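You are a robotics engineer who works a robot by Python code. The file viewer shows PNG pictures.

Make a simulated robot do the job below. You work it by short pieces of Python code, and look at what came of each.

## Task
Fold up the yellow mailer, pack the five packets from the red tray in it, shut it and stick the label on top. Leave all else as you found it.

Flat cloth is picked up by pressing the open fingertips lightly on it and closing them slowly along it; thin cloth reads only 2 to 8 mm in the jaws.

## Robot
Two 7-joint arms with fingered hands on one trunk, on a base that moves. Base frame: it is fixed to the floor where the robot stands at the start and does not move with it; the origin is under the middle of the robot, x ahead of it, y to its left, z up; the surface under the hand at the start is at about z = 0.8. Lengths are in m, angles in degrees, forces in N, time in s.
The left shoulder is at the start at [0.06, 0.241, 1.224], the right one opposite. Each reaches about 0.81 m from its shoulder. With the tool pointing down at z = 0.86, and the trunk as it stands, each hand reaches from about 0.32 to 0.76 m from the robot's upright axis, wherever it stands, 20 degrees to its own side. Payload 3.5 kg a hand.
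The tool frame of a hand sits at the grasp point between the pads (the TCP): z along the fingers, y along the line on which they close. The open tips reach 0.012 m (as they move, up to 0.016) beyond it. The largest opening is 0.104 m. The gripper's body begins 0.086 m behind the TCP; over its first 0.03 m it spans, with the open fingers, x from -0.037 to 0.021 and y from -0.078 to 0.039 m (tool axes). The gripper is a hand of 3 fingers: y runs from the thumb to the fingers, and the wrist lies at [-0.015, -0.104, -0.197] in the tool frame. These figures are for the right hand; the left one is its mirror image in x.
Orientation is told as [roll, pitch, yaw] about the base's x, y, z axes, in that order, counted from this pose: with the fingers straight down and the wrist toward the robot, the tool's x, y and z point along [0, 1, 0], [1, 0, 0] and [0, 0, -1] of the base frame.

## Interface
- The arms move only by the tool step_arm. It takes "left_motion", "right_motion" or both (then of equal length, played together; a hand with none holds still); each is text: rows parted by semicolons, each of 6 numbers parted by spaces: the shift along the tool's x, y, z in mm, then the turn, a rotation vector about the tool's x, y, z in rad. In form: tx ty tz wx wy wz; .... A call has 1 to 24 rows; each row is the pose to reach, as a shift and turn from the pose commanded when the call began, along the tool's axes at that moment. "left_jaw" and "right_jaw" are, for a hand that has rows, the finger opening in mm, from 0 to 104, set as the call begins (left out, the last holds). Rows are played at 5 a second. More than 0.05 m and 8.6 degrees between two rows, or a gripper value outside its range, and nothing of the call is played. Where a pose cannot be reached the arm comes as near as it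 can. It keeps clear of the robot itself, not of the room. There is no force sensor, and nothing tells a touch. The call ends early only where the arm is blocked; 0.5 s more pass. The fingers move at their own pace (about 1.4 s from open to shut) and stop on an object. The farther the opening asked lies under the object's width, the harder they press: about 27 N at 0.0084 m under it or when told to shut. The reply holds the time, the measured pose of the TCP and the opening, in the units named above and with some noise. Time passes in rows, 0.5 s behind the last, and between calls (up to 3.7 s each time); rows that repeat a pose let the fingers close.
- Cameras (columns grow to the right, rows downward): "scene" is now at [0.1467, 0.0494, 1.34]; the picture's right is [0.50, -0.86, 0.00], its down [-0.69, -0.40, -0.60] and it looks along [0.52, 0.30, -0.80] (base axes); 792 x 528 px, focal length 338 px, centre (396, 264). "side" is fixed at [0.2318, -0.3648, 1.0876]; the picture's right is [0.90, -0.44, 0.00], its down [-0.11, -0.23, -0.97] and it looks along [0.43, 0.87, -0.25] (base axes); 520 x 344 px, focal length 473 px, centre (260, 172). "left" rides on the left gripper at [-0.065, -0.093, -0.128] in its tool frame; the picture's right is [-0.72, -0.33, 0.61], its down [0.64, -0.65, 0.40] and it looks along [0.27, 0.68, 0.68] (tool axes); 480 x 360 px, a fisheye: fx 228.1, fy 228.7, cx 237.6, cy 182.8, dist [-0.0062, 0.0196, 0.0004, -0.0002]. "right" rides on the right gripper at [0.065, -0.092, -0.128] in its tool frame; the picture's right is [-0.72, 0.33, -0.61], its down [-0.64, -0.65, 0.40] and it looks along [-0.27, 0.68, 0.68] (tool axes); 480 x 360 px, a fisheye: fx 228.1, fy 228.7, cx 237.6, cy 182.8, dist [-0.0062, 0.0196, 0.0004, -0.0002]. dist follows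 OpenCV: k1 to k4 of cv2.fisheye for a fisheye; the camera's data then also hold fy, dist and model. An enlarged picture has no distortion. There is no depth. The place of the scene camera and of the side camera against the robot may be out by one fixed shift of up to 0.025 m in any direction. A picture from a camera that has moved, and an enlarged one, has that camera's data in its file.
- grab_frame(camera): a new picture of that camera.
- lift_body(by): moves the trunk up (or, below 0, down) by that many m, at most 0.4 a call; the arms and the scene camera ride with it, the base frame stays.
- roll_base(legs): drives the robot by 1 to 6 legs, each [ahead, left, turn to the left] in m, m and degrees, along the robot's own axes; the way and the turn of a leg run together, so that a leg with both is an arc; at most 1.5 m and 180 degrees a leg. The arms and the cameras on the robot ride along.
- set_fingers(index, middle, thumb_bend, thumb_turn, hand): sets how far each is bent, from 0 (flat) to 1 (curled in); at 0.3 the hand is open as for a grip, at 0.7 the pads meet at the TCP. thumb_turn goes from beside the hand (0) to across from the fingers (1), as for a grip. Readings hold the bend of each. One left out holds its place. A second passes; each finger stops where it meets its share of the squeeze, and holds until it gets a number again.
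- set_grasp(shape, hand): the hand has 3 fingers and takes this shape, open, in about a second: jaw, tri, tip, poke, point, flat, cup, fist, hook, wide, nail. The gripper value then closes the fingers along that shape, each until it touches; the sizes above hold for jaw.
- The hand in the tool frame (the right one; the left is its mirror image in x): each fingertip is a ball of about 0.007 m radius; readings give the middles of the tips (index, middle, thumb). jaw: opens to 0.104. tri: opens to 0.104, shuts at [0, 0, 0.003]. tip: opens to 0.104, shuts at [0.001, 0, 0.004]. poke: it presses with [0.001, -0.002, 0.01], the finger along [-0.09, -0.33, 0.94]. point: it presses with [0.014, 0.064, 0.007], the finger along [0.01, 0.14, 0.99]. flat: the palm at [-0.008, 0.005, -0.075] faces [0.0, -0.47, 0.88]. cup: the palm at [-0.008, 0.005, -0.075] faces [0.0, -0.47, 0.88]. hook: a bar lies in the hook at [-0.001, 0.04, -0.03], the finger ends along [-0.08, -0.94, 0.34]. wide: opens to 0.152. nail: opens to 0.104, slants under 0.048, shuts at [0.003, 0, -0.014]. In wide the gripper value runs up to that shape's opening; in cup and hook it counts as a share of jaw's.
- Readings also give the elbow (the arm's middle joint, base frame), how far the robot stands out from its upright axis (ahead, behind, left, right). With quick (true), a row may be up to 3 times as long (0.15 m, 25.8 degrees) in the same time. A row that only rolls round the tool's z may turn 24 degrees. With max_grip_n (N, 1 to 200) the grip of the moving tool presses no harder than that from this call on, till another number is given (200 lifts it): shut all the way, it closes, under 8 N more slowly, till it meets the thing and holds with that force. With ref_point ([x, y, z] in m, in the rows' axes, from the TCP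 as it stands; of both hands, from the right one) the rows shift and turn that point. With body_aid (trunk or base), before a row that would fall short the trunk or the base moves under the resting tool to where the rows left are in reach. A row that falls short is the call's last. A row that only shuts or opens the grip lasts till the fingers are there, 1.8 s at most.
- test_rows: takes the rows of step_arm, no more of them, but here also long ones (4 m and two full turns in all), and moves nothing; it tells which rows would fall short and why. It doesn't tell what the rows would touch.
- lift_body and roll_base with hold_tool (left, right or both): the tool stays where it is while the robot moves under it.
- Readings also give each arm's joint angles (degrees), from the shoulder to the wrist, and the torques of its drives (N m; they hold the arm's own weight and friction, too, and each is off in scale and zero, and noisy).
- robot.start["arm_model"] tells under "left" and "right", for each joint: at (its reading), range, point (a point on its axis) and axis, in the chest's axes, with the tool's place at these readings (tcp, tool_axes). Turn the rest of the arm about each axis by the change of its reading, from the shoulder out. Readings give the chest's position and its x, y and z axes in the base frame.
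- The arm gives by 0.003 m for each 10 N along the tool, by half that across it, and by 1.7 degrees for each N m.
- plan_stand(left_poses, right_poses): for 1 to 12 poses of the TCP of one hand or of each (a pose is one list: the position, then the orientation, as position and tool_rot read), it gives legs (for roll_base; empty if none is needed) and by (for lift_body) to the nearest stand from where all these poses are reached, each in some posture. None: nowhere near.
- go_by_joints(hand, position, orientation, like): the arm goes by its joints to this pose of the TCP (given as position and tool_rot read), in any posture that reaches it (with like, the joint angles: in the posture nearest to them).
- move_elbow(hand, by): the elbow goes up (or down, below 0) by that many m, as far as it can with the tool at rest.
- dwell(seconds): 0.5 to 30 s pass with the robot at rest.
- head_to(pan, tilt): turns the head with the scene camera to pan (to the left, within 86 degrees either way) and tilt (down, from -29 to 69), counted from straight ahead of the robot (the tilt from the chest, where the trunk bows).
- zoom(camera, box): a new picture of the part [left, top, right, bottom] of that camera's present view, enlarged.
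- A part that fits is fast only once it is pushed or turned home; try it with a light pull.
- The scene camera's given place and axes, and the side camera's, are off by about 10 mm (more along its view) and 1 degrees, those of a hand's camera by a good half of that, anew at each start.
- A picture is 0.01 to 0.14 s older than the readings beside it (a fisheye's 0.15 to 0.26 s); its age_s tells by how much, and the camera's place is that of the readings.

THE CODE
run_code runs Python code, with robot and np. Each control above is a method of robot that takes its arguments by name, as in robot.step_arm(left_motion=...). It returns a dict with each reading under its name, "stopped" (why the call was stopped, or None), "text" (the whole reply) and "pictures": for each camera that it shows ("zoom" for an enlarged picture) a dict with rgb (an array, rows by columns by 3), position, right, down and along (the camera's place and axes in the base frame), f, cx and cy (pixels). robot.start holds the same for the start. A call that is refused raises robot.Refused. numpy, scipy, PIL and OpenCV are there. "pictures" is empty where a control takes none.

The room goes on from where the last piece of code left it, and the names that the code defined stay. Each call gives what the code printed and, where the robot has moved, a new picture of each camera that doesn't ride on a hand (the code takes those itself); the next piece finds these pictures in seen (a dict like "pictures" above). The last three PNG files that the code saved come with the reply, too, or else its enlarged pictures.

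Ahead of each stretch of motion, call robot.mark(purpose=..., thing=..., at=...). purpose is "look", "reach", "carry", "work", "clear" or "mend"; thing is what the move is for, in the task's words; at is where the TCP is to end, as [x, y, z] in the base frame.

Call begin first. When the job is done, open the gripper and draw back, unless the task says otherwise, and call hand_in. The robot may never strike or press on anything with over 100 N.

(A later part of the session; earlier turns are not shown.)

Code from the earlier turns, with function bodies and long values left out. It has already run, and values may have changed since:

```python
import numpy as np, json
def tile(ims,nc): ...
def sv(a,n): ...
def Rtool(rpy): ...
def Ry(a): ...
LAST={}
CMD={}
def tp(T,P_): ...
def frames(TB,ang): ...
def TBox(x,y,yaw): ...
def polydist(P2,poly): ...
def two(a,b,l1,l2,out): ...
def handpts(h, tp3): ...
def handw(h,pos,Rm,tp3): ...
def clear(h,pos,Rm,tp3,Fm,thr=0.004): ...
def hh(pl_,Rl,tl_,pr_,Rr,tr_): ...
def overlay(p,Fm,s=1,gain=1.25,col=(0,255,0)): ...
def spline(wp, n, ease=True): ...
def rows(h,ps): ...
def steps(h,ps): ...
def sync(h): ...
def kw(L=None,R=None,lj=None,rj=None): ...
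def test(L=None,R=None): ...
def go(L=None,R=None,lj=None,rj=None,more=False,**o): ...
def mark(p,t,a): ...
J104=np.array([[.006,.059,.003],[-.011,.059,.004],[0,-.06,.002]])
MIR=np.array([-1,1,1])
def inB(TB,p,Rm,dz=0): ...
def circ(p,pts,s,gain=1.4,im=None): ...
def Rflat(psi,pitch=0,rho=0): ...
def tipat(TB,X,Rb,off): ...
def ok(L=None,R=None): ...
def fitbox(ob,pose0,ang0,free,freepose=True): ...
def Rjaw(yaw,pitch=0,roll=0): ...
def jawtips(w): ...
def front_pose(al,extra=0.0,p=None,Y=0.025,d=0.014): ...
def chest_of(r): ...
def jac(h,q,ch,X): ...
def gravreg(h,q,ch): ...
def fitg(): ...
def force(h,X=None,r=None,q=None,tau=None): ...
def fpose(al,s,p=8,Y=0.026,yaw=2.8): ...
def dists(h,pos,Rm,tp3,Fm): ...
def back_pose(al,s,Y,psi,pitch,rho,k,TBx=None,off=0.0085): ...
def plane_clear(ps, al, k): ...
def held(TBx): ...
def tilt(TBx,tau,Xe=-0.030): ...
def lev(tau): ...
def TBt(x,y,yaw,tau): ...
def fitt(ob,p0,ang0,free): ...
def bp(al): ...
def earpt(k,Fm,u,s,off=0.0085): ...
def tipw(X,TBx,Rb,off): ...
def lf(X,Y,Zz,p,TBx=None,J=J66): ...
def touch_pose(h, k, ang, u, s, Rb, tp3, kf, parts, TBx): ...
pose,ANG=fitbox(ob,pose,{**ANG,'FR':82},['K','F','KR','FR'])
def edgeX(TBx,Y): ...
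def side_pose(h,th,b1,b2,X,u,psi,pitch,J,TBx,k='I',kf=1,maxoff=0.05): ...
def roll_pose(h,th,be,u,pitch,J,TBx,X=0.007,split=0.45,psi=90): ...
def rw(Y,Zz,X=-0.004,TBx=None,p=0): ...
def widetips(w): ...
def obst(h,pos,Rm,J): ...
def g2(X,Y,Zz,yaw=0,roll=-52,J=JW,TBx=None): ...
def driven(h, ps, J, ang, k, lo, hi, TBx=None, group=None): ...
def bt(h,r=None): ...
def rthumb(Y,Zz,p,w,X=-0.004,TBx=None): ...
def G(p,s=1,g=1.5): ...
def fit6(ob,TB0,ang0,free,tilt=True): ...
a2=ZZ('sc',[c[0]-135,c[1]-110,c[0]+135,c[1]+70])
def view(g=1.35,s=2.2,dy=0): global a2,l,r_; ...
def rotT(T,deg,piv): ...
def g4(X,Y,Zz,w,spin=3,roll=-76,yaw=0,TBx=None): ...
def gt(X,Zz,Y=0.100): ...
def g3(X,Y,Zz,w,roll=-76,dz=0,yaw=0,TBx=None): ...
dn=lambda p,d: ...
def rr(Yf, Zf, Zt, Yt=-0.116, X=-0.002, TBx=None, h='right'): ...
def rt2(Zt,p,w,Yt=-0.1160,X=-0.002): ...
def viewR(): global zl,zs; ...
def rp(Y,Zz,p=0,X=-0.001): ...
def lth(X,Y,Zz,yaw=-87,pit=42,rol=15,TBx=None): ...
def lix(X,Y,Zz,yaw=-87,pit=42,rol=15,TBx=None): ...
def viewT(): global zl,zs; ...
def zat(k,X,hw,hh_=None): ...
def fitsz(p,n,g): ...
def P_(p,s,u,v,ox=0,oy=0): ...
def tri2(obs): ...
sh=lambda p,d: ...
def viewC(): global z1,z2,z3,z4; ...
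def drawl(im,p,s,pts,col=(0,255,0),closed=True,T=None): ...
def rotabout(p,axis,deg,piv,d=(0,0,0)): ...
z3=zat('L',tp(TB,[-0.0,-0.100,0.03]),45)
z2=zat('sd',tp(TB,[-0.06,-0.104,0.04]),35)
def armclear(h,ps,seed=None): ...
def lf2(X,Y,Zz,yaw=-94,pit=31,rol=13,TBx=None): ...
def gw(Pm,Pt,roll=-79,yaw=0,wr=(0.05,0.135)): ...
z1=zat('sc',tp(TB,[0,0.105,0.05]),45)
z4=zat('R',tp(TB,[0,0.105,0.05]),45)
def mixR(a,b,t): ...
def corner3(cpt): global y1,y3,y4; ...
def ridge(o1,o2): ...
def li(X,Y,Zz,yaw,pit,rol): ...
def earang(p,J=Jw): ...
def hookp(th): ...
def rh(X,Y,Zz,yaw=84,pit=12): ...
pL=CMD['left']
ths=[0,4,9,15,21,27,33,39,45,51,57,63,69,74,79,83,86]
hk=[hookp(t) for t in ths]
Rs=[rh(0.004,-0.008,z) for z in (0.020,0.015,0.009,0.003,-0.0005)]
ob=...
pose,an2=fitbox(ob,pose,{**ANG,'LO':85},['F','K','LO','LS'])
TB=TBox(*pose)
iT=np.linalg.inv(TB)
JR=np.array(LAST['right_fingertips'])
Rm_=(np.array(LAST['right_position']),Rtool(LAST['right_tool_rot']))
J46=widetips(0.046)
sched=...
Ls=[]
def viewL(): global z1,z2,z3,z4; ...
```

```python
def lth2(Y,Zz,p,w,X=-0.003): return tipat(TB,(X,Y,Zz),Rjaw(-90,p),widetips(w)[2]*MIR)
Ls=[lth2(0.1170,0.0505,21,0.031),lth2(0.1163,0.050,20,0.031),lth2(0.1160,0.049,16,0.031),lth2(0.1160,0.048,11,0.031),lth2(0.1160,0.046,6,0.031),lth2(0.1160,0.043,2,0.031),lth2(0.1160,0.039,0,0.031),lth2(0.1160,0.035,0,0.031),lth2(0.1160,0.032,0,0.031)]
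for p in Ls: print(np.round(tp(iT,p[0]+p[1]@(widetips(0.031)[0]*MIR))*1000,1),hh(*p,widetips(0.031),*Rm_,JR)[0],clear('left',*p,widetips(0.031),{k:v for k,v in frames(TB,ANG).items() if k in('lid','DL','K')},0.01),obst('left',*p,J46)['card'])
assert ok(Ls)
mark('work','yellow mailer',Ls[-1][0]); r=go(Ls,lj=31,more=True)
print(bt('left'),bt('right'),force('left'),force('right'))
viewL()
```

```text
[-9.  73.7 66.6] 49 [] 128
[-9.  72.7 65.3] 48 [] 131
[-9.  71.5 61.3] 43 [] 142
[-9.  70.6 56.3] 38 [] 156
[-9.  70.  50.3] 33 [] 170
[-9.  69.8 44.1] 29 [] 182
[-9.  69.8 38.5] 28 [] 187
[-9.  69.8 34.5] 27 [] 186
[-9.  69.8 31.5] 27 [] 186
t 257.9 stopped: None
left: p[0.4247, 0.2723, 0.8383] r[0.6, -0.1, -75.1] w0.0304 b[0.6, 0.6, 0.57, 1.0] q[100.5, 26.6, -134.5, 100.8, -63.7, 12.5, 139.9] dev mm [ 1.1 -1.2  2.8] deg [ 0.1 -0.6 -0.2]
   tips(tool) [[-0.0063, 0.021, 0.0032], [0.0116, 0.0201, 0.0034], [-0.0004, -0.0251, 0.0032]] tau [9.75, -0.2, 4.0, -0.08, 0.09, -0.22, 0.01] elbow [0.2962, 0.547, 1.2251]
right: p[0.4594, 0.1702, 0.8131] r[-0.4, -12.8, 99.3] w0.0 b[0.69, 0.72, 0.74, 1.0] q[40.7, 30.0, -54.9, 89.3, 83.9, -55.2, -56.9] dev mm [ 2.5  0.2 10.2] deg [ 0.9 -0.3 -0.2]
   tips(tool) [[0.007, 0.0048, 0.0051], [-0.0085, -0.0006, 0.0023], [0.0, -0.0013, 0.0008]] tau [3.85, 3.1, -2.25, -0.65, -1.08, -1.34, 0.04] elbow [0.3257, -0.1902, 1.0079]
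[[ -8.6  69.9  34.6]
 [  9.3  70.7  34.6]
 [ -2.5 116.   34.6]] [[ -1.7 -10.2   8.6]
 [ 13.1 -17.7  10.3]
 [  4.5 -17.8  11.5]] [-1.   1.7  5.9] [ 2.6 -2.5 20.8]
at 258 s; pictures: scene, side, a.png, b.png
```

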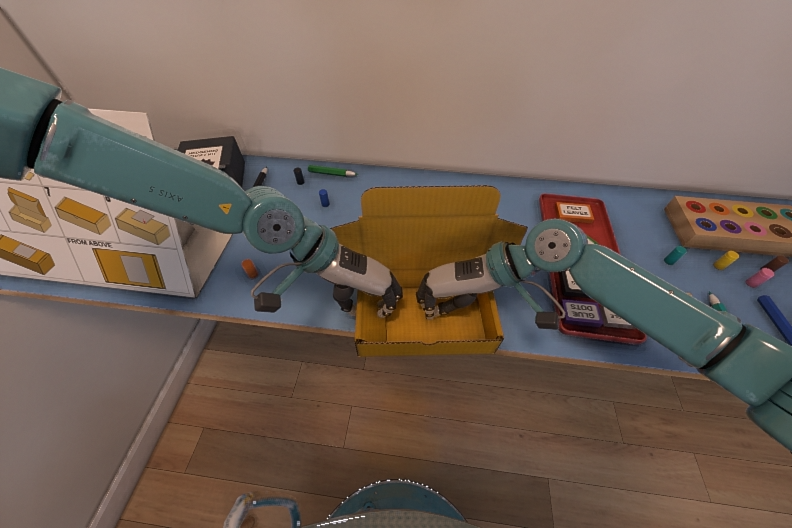

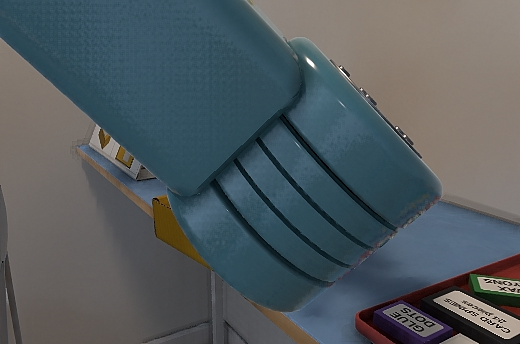

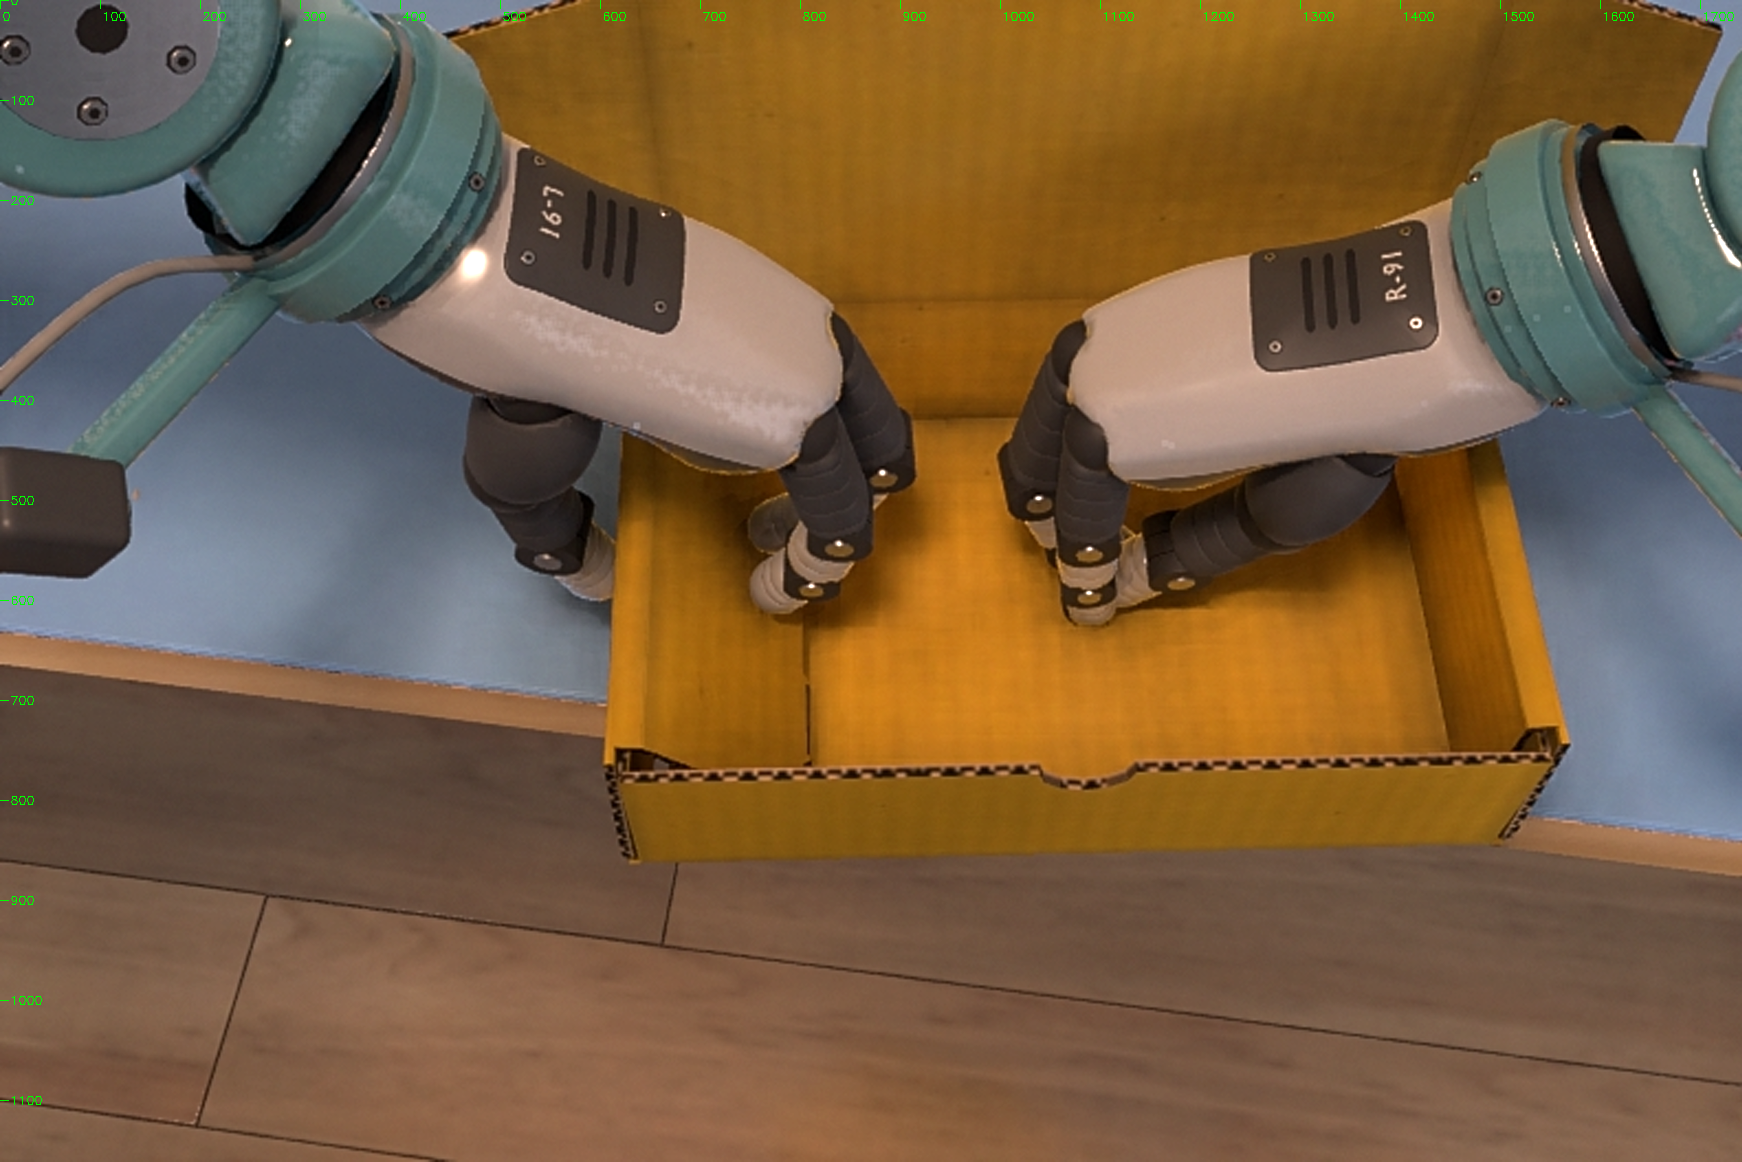

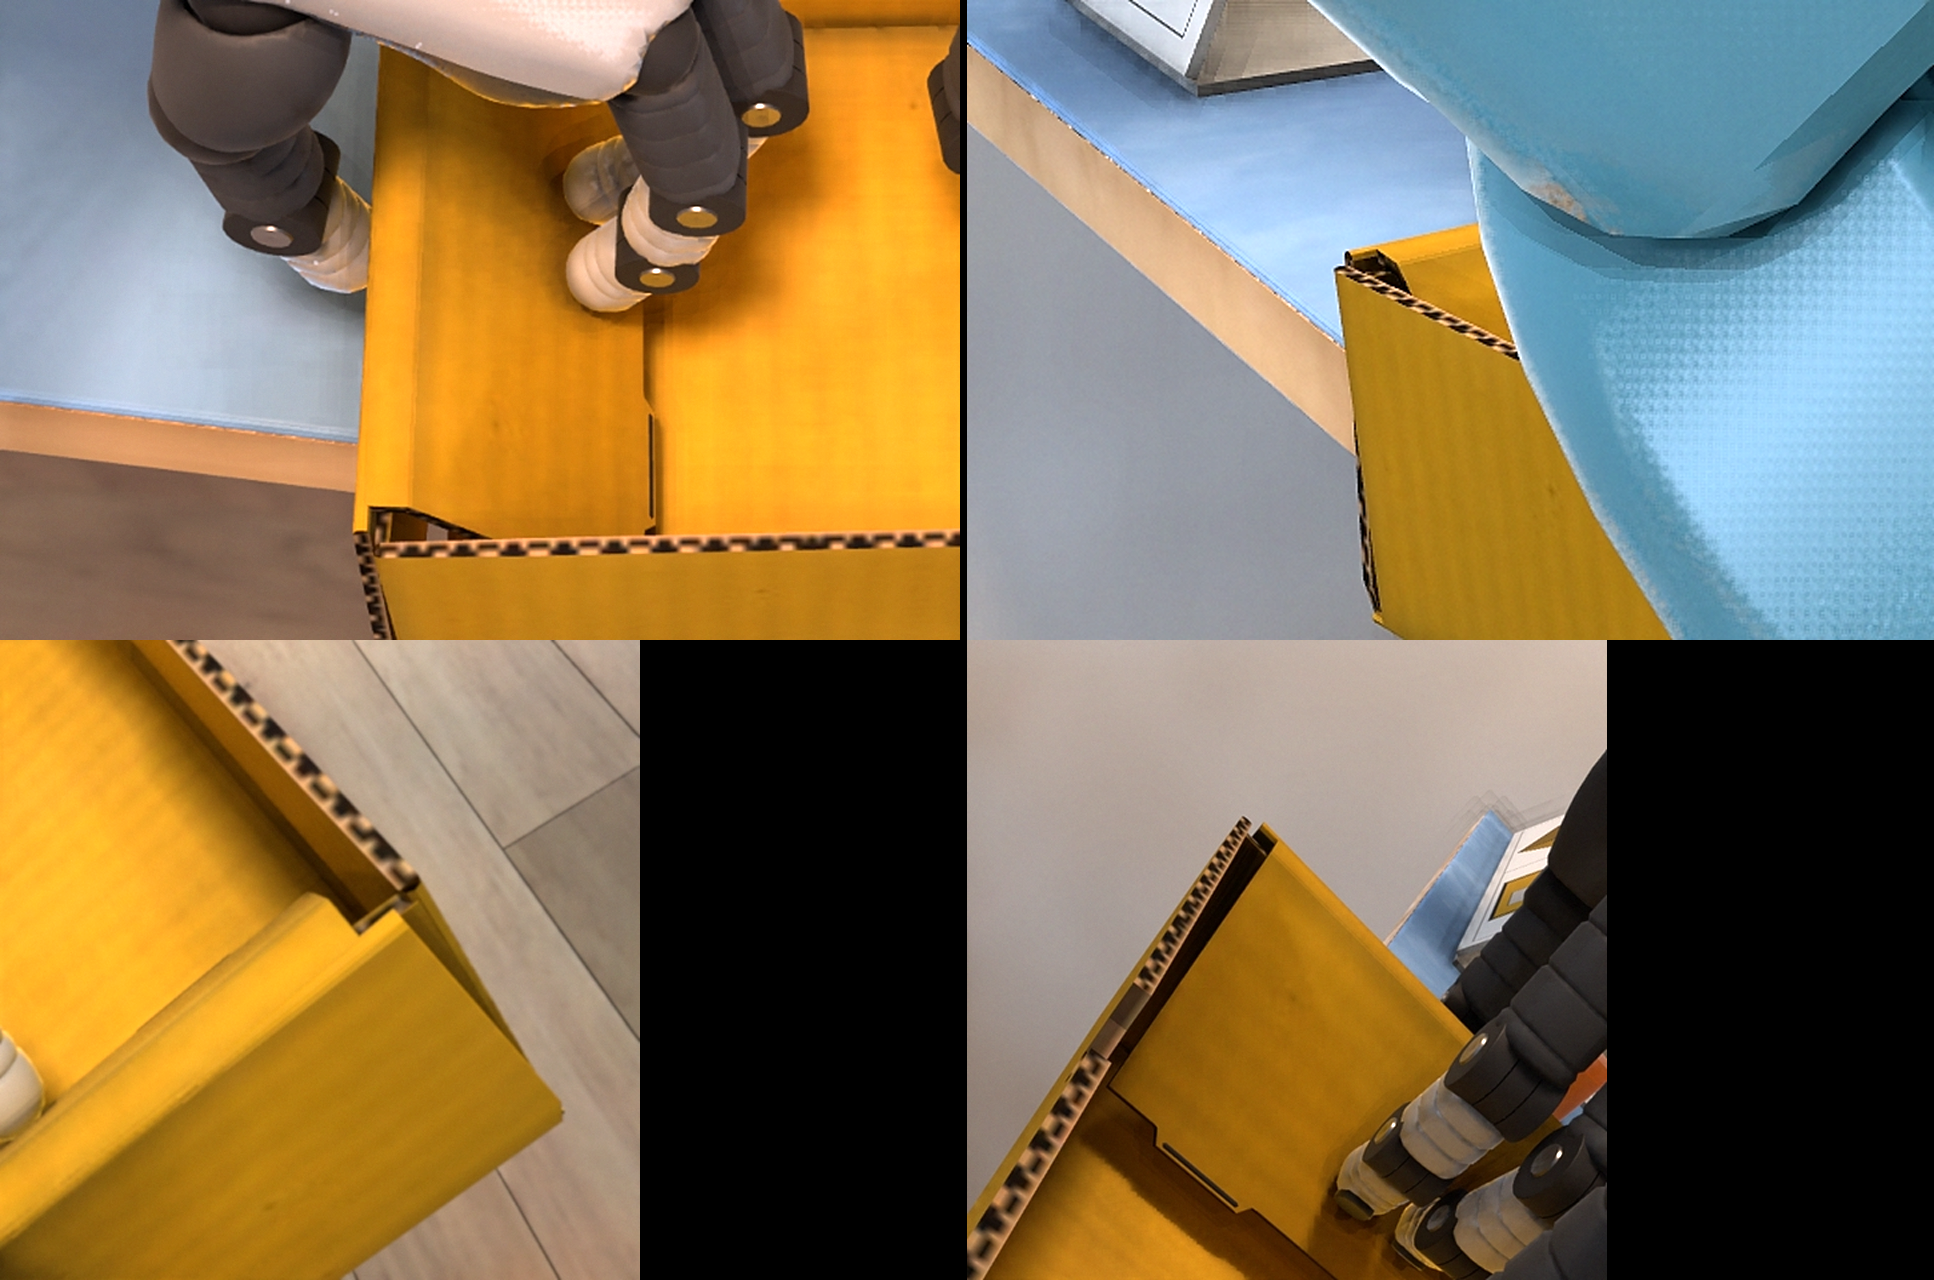

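```python
pL=CMD['left']; pR=CMD['right']; print(np.round(tp(iT,pL[0]),4))
Ls=[sh(pL,(0,dy,dz)) for dy,dz in ((0.009,-0.004),(0.013,-0.008),(0.013,-0.012),(0.013,-0.016),(0.013,-0.019),(0.013,-0.021))]
Rs=[sh(pR,(0,-0.001*i,d)) for i,d in enumerate((0.008,0.014,0.022,0.030,0.037,0.041))]
assert ok(Ls,Rs)
mark('work','yellow mailer',Ls[-1][0]); r=go(Ls,Rs,lj=0,more=True)
print(bt('left'),bt('right'),force('left'),force('right'))
viewL()
```

```text
[-0.003   0.0923  0.035 ]
t 260.3 stopped: None
left: p[0.4233, 0.2826, 0.8233] r[0.8, -0.7, -74.9] w0.0234 b[0.65, 0.64, 0.6, 1.0] q[97.1, 28.9, -133.0, 99.3, -63.6, 13.1, 135.9] dev mm [ 3.1 -3.4  8.8] deg [-0.5 -1.  -0. ]
   tips(tool) [[-0.0055, 0.0147, 0.0026], [0.0108, 0.0159, 0.0032], [-0.0014, -0.0174, 0.0019]] tau [5.46, 0.23, 0.0, -0.38, -0.29, 0.94, -0.26] elbow [0.2863, 0.5594, 1.2058]
right: p[0.4572, 0.1624, 0.8415] r[0.0, -12.0, 99.3] w0.0 b[0.69, 0.72, 0.74, 1.0] q[42.4, 32.5, -54.1, 94.7, 83.5, -58.0, -51.5] dev mm [-1.  -2.8 -2.4] deg [ 0.   0.  -0.1]
   tips(tool) [[0.0074, 0.0053, 0.0044], [-0.0085, -0.0006, 0.0023], [0.0, -0.0013, 0.0008]] tau [12.11, 2.01, 4.42, 4.05, 0.53, 0.32, 0.23] elbow [0.3308, -0.1984, 1.0199]
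[[ -6.3  86.5  20.3]
 [ 10.   85.3  19.9]
 [ -2.2 118.6  20.7]] [[ -6.3 -16.9  37.8]
 [  8.9 -24.7  38.6]
 [  0.3 -24.8  39.9]] [-0.2  0.2 17. ] [ 0.4 -0.1  0.3]
at 260 s; pictures: scene, side, a.png, b.png
```

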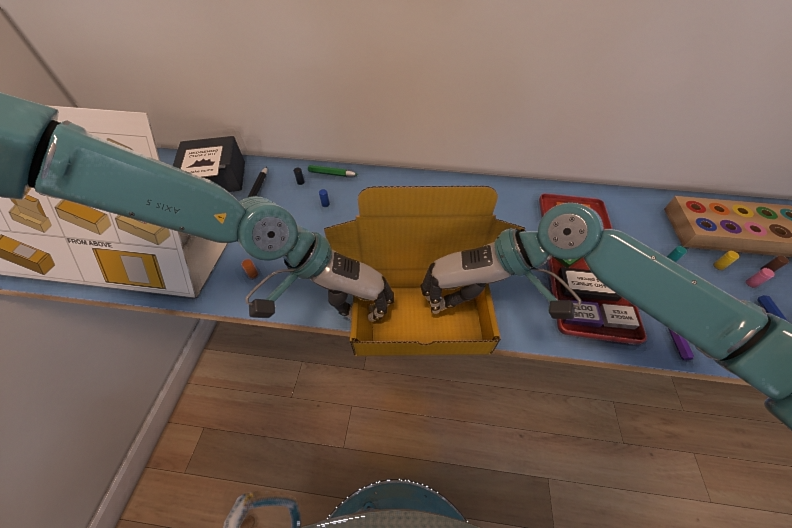

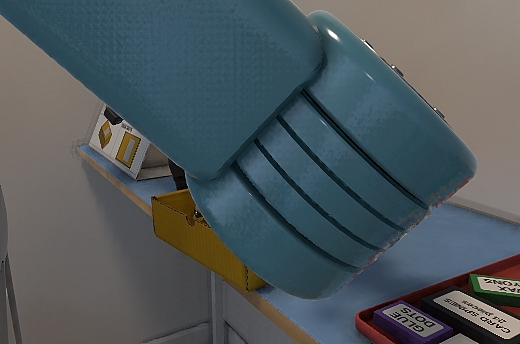

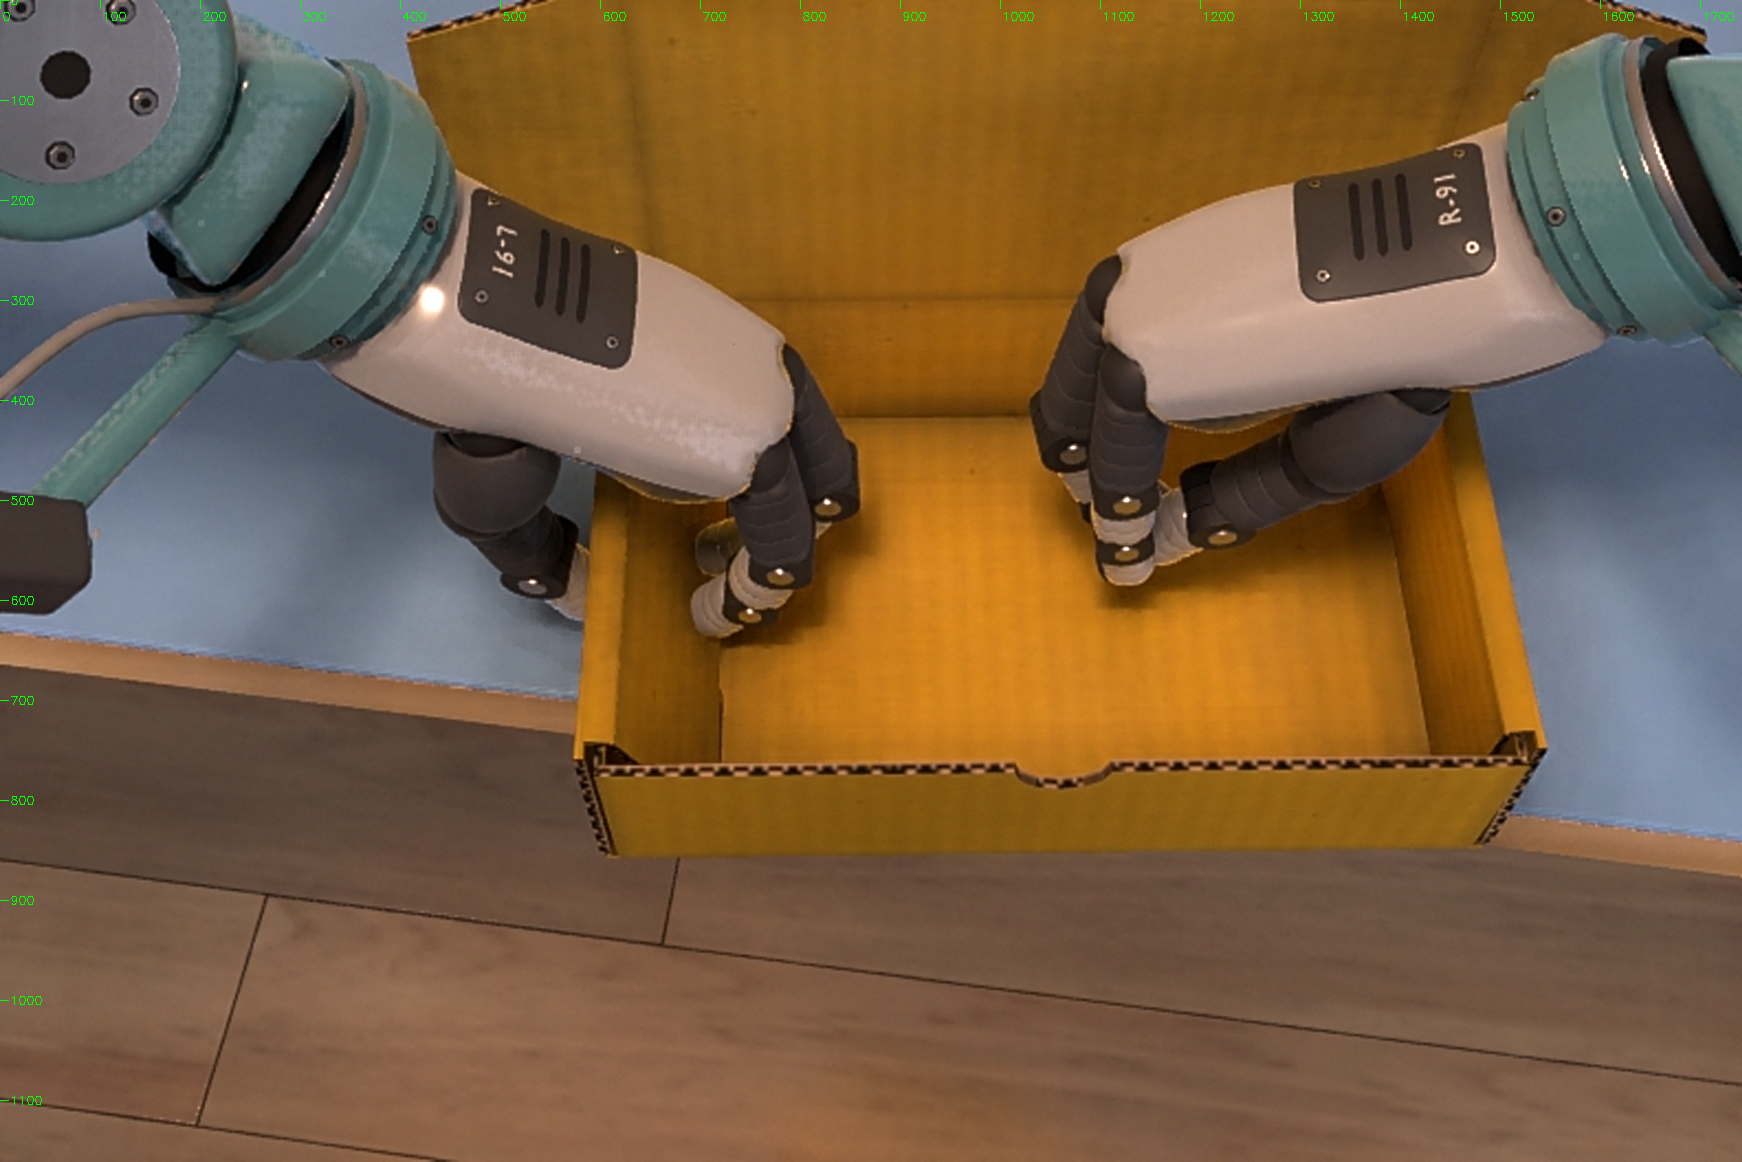

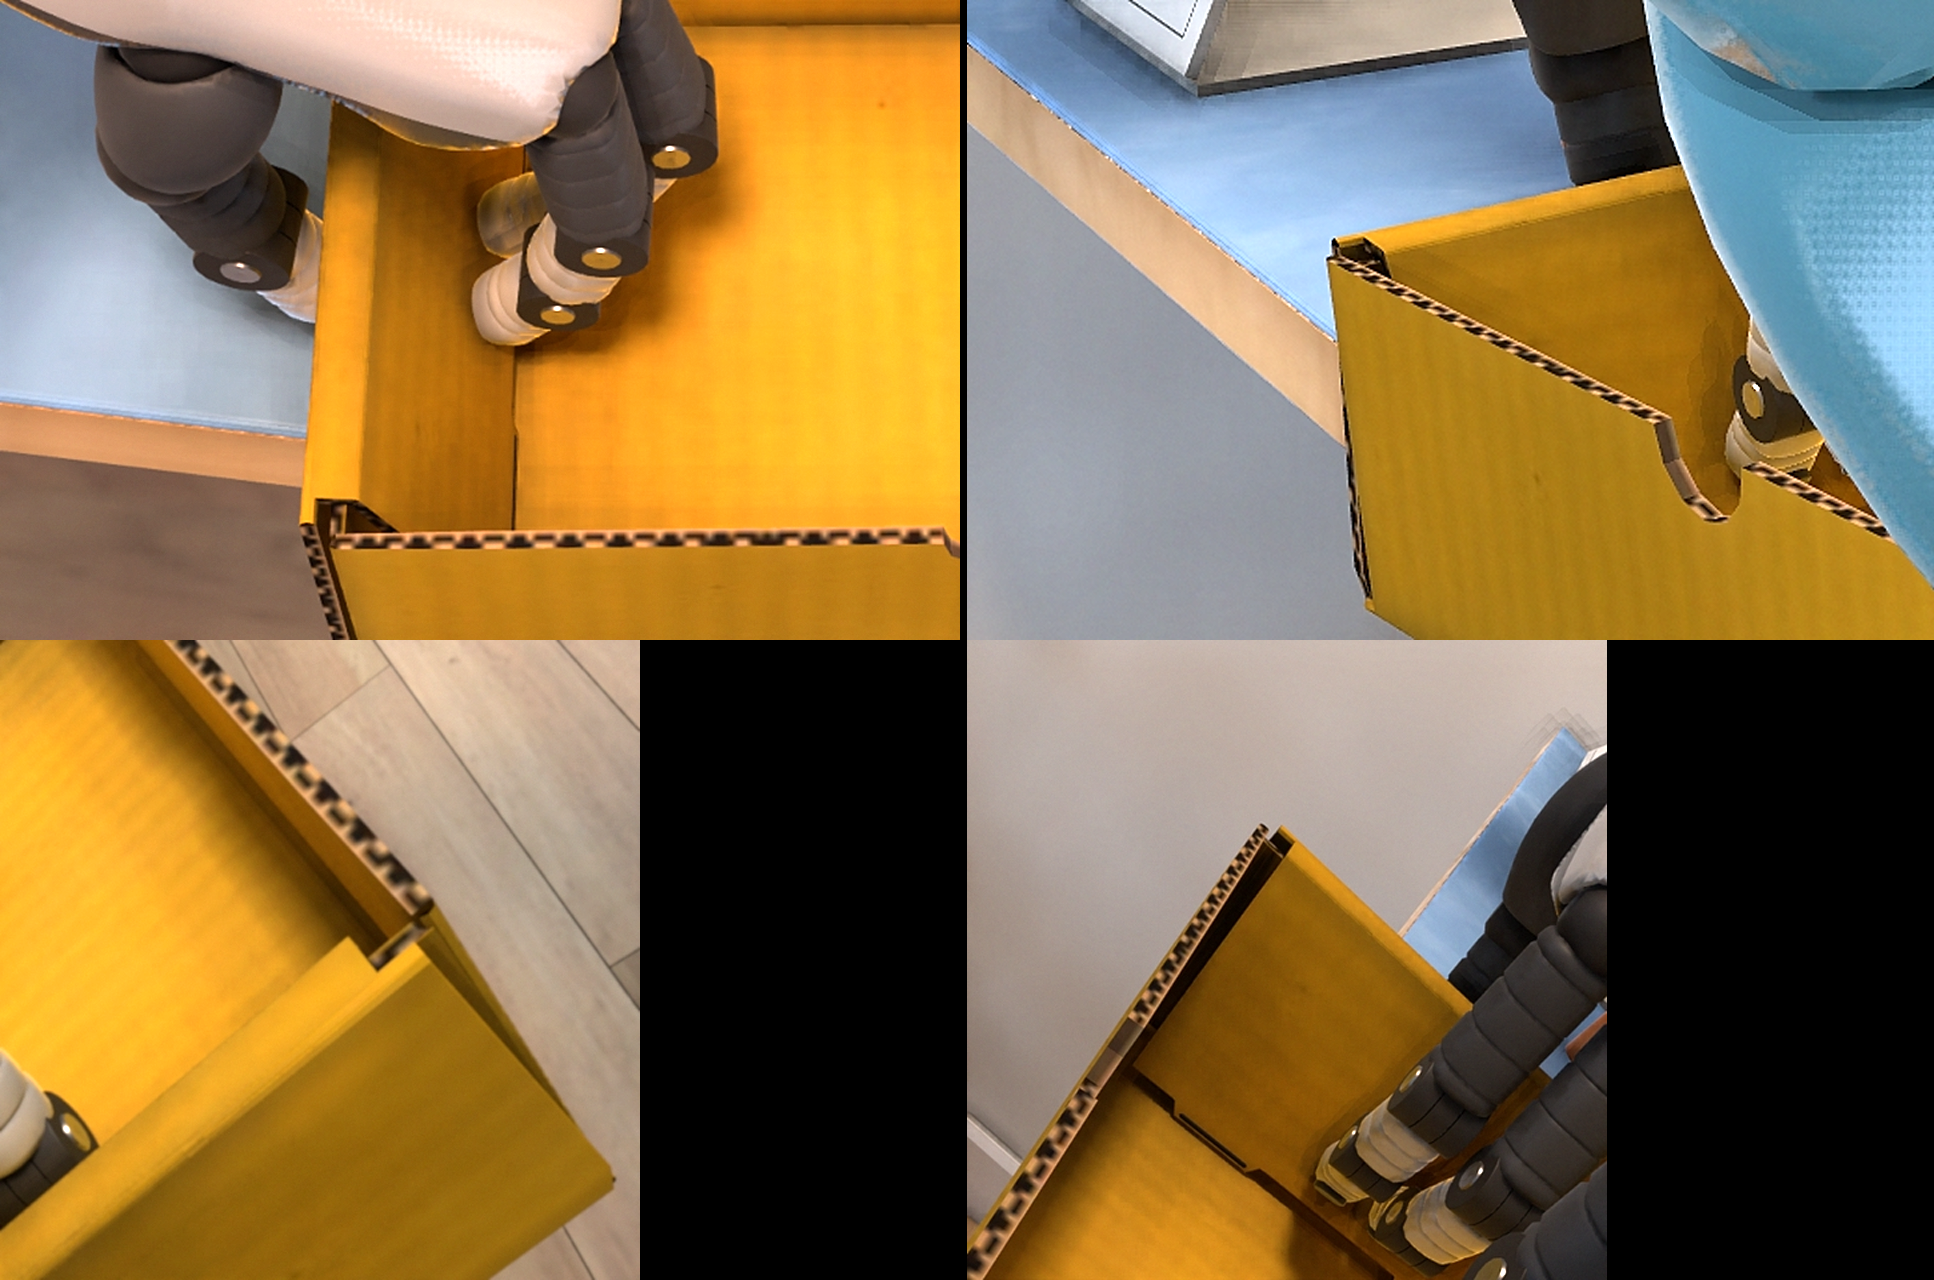

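```python
pL=CMD['left']
Ls=[sh(pL,(0,dy,dz)) for dy,dz in ((0.001,0.003),(0.002,0.006),(0.003,0.008),(0.004,0.010))]
mark('work','yellow mailer',Ls[-1][0]); r=go(Ls,more=True)
print(bt('left'),force('left'))
viewL()
```

```text
t 262.2 stopped: None
left: p[0.4199, 0.2876, 0.8253] r[0.4, -0.1, -75.0] w0.0115 b[0.7, 0.69, 0.65, 1.0] q[97.9, 29.5, -133.6, 100.3, -63.5, 13.4, 136.0] dev mm [ 0.8 -2.3  0.8] deg [ 0.  -0.4 -0.1]
   tips(tool) [[-0.0071, 0.008, 0.002], [0.0115, 0.0102, 0.0026], [0.0, -0.0097, 0.001]] tau [11.8, -0.47, 4.65, 0.89, 0.09, -0.48, 0.03] elbow [0.2849, 0.5583, 1.2117]
right: p[0.4589, 0.1626, 0.8426] r[0.1, -12.0, 99.3] w0.0 b[0.69, 0.72, 0.74, 1.0] q[42.5, 32.4, -54.0, 94.7, 83.5, -58.1, -51.5] dev mm [ 0.7 -2.6 -1.3] deg [-0.   0.1 -0.1]
   tips(tool) [[0.0074, 0.0053, 0.0044], [-0.0085, -0.0006, 0.0023], [0.0, -0.0013, 0.0008]] tau [12.41, 1.42, 4.48, 3.86, 0.51, 0.31, 0.21] elbow [0.3308, -0.1984, 1.0199]
[[ -9.9  98.9  22.8]
 [  8.7  96.7  22.3]
 [ -2.8 116.6  23.8]] [-0.1  1.3  0.8]
at 262 s; pictures: scene, side, a.png, b.png
```

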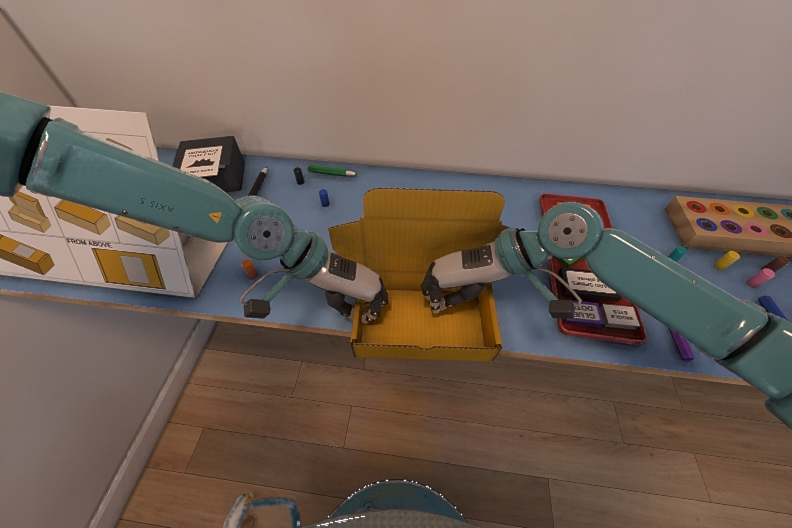

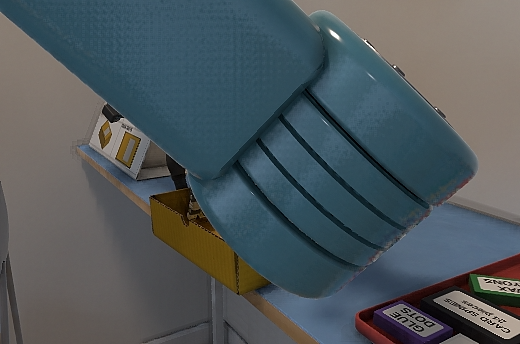

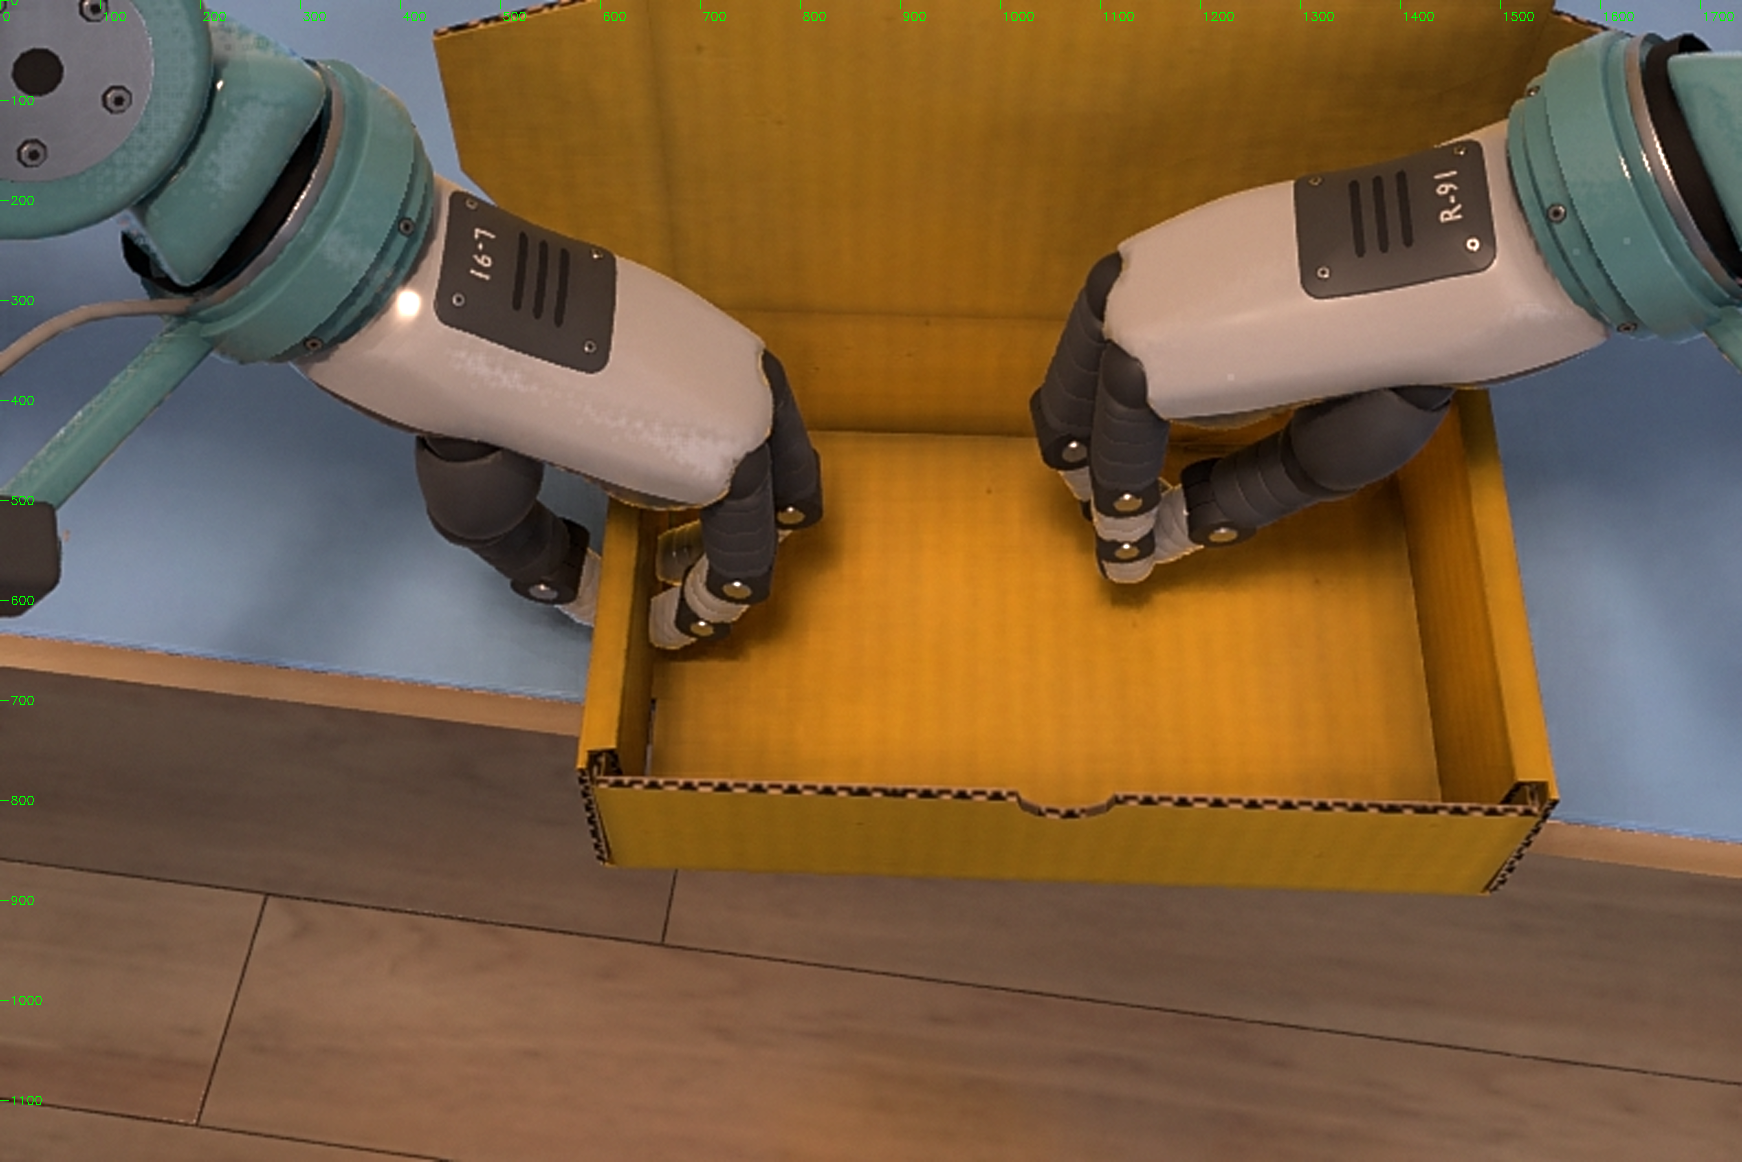

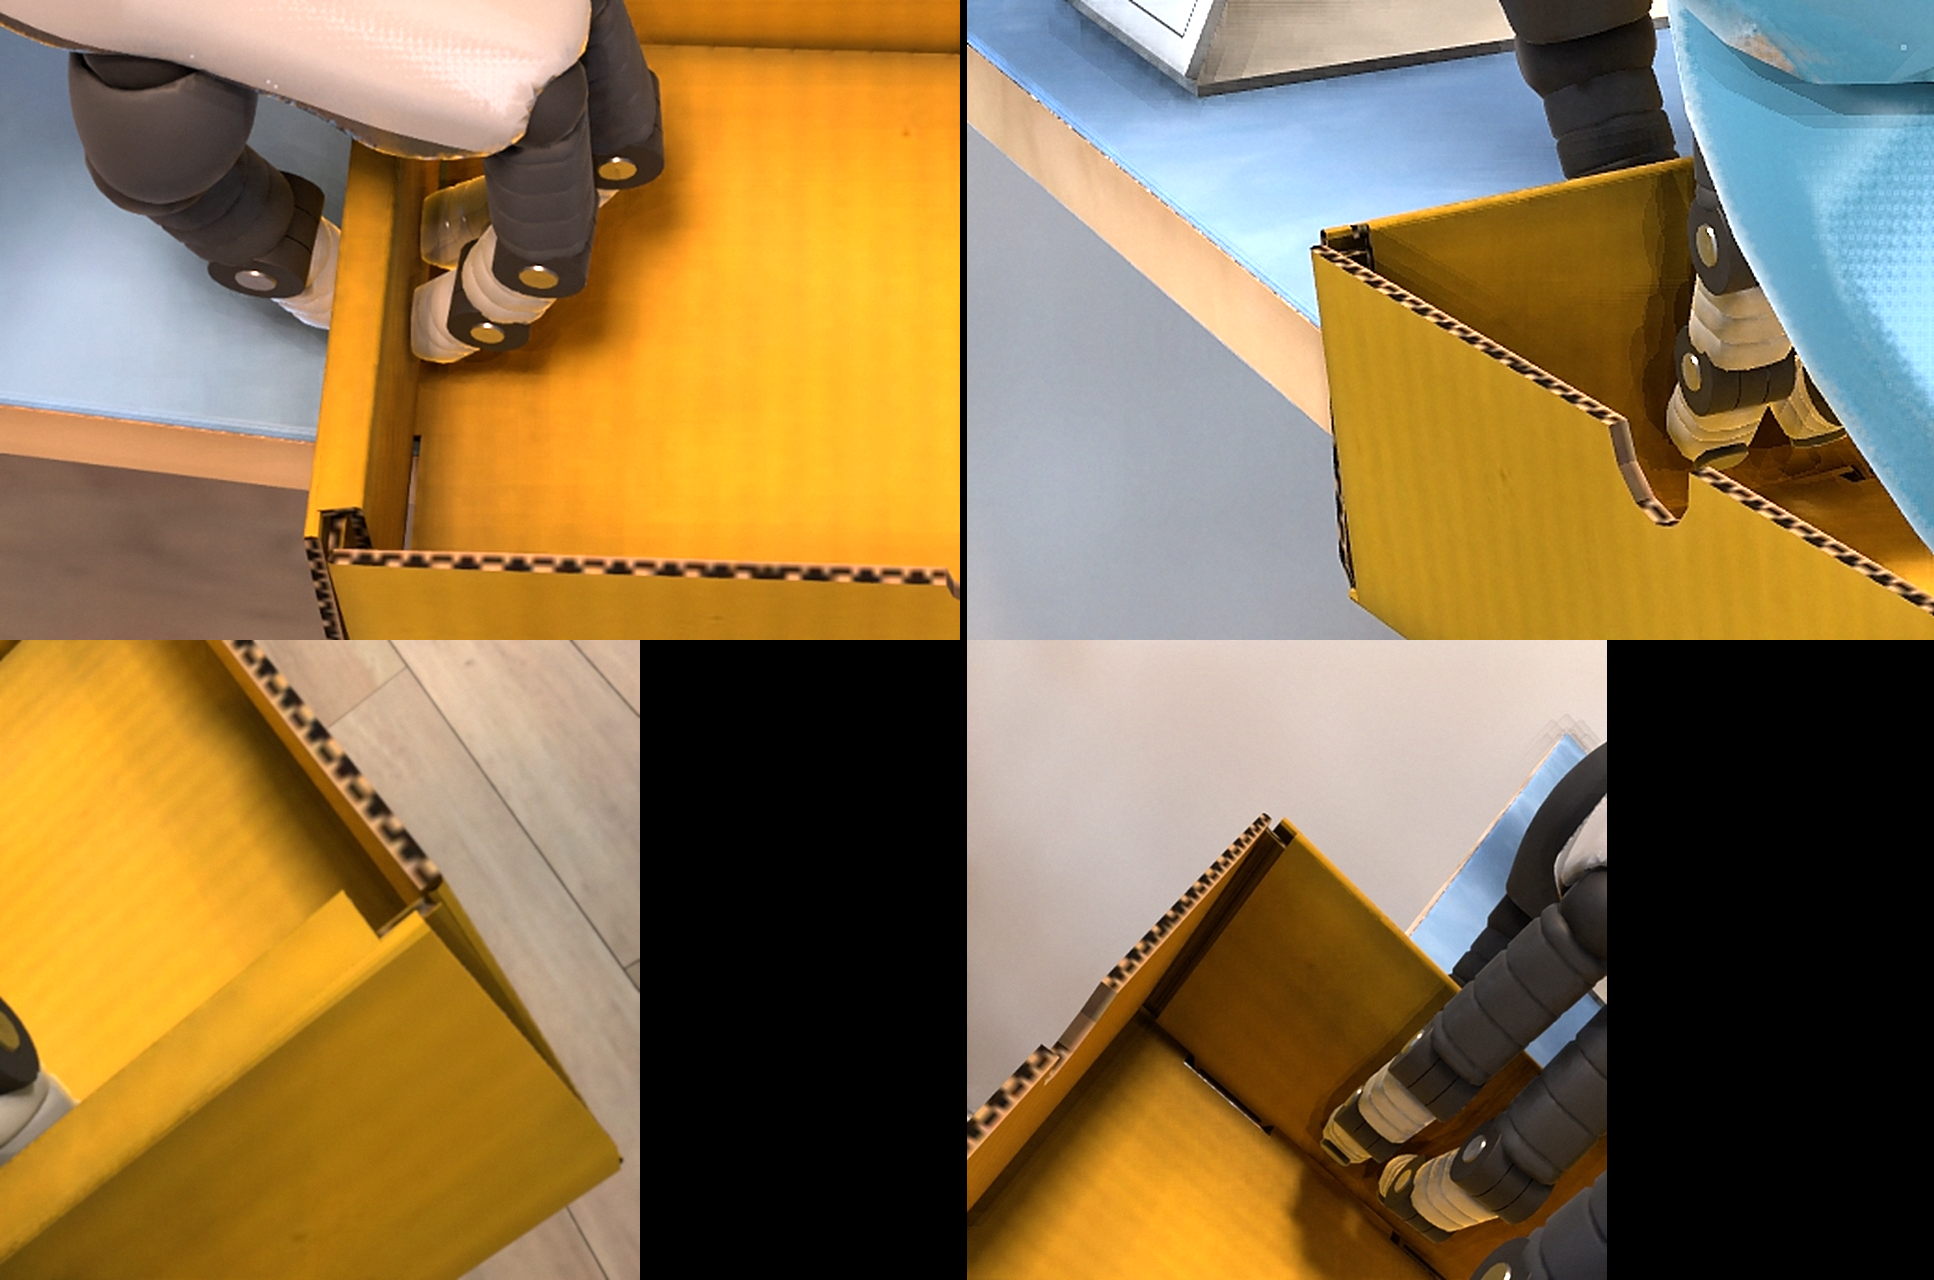

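```python
ob=[(a2,2.2,596,783,'F',(0.057,-0.1045,0)),(a2,2.2,1538,809,'F',(0.057,0.1045,0)),(a2,2.2,604,861,'LO',(0,0.065,0)),(a2,2.2,1492,889,'RO',(0,-0.065,0)),(a2,2.2,434,37,'DL',(0.0485,-0.1,0)),(a2,2.2,657,699,'base',(-0.019,0.0985,0.0015))]
ANG.update({'LO':90,'LS':70,'LI':110,'FL':91,'KL':91})
pose,an2=fitbox(ob,pose,ANG,['F','K']); TB=TBox(*pose); iT=np.linalg.inv(TB); print([round(edgeX(TB,Y),4) for Y in (-0.108,0,0.104)])
def ridgeL(o1,o2):
    ss=[640/z['rgb'].shape[0] for z in (z1,z2,z3,z4)]; off=[(0,0),(967,0),(0,640),(967,640)]
    for nm,o in (('ridge',o1),('LOtop',o2)):
        X,res=tri2([P_(z,s,*uv,*of) for z,s,uv,of in zip((z1,z2,z3,z4),ss,o,off) if uv]); print(nm,np.round(tp(iT,X)*1000,1),res)
ridgeL([(360,510),(1364,225),(341,890),(1296,834)],[(313,538),(1325,231),(420,912),(1284,818)])
pL=CMD['left']
Ls=[dn(pL,d) for d in (0.004,0.008,0.012,0.0155,0.018)]
mark('work','yellow mailer',Ls[-1][0]); r=go(Ls,more=True)
print(bt('left'),force('left'))
viewL()
```

```text
pose [ 0.4436  0.1857 12.0426] {'F': 85.3, 'FR': 91.0, 'FL': 91.0, 'K': 90.4, 'lid': -0.5, 'DR': 2.5, 'KR': 91.0, 'KL': 91.0, 'RO': 90.0, 'RS': 90.0, 'RI': 90.0, 'DL': -0.8, 'LO': 90.0, 'LS': 70.0, 'LI': 110.0} res [0.2 0.8 1.5 0.6 0.4 1.9]
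[-0.0443, -0.0334, -0.023]
ridge [-62.3 100.5  64.3] [-0.2 -0.5  1.   0.7 -0.9  0.9 -1.4 -1.9]
LOtop [-66.2 107.4  62.4] [-0.1 -0.5  0.4  0.7 -1.5  1.3 -1.5 -1.9]
t 263.5 stopped: None
left: p[0.4199, 0.2878, 0.8199] r[0.7, -0.5, -74.9] w0.0114 b[0.71, 0.7, 0.65, 1.0] q[96.5, 29.6, -132.9, 99.1, -63.3, 13.4, 134.7] dev mm [ 0.8 -2.1 13.4] deg [-0.3 -0.8 -0. ]
   tips(tool) [[-0.0071, 0.008, 0.002], [0.01, 0.0094, 0.0018], [-0.0023, -0.0106, 0.0013]] tau [2.38, -1.11, -1.09, -2.53, -0.68, -0.04, -0.41] elbow [0.2859, 0.5594, 1.2052]
right: p[0.4571, 0.1622, 0.8431] r[0.0, -12.0, 99.3] w0.0 b[0.69, 0.72, 0.74, 1.0] q[42.4, 32.3, -54.1, 94.4, 83.6, -58.0, -51.8] dev mm [-1.1 -3.  -0.8] deg [ 0.   0.  -0.1]
   tips(tool) [[0.0074, 0.0053, 0.0044], [-0.0085, -0.0006, 0.0023], [0.0, -0.0013, 0.0008]] tau [13.02, 1.48, 4.09, 4.1, 0.49, 0.34, 0.19] elbow [0.3277, -0.1982, 1.0206]
[[ -8.6  96.4  17.4]
 [  8.6  95.9  17.8]
 [ -4.8 115.2  18. ]] [-7.4  6.  32. ]
at 264 s; pictures: scene, side, a.png, b.png
```

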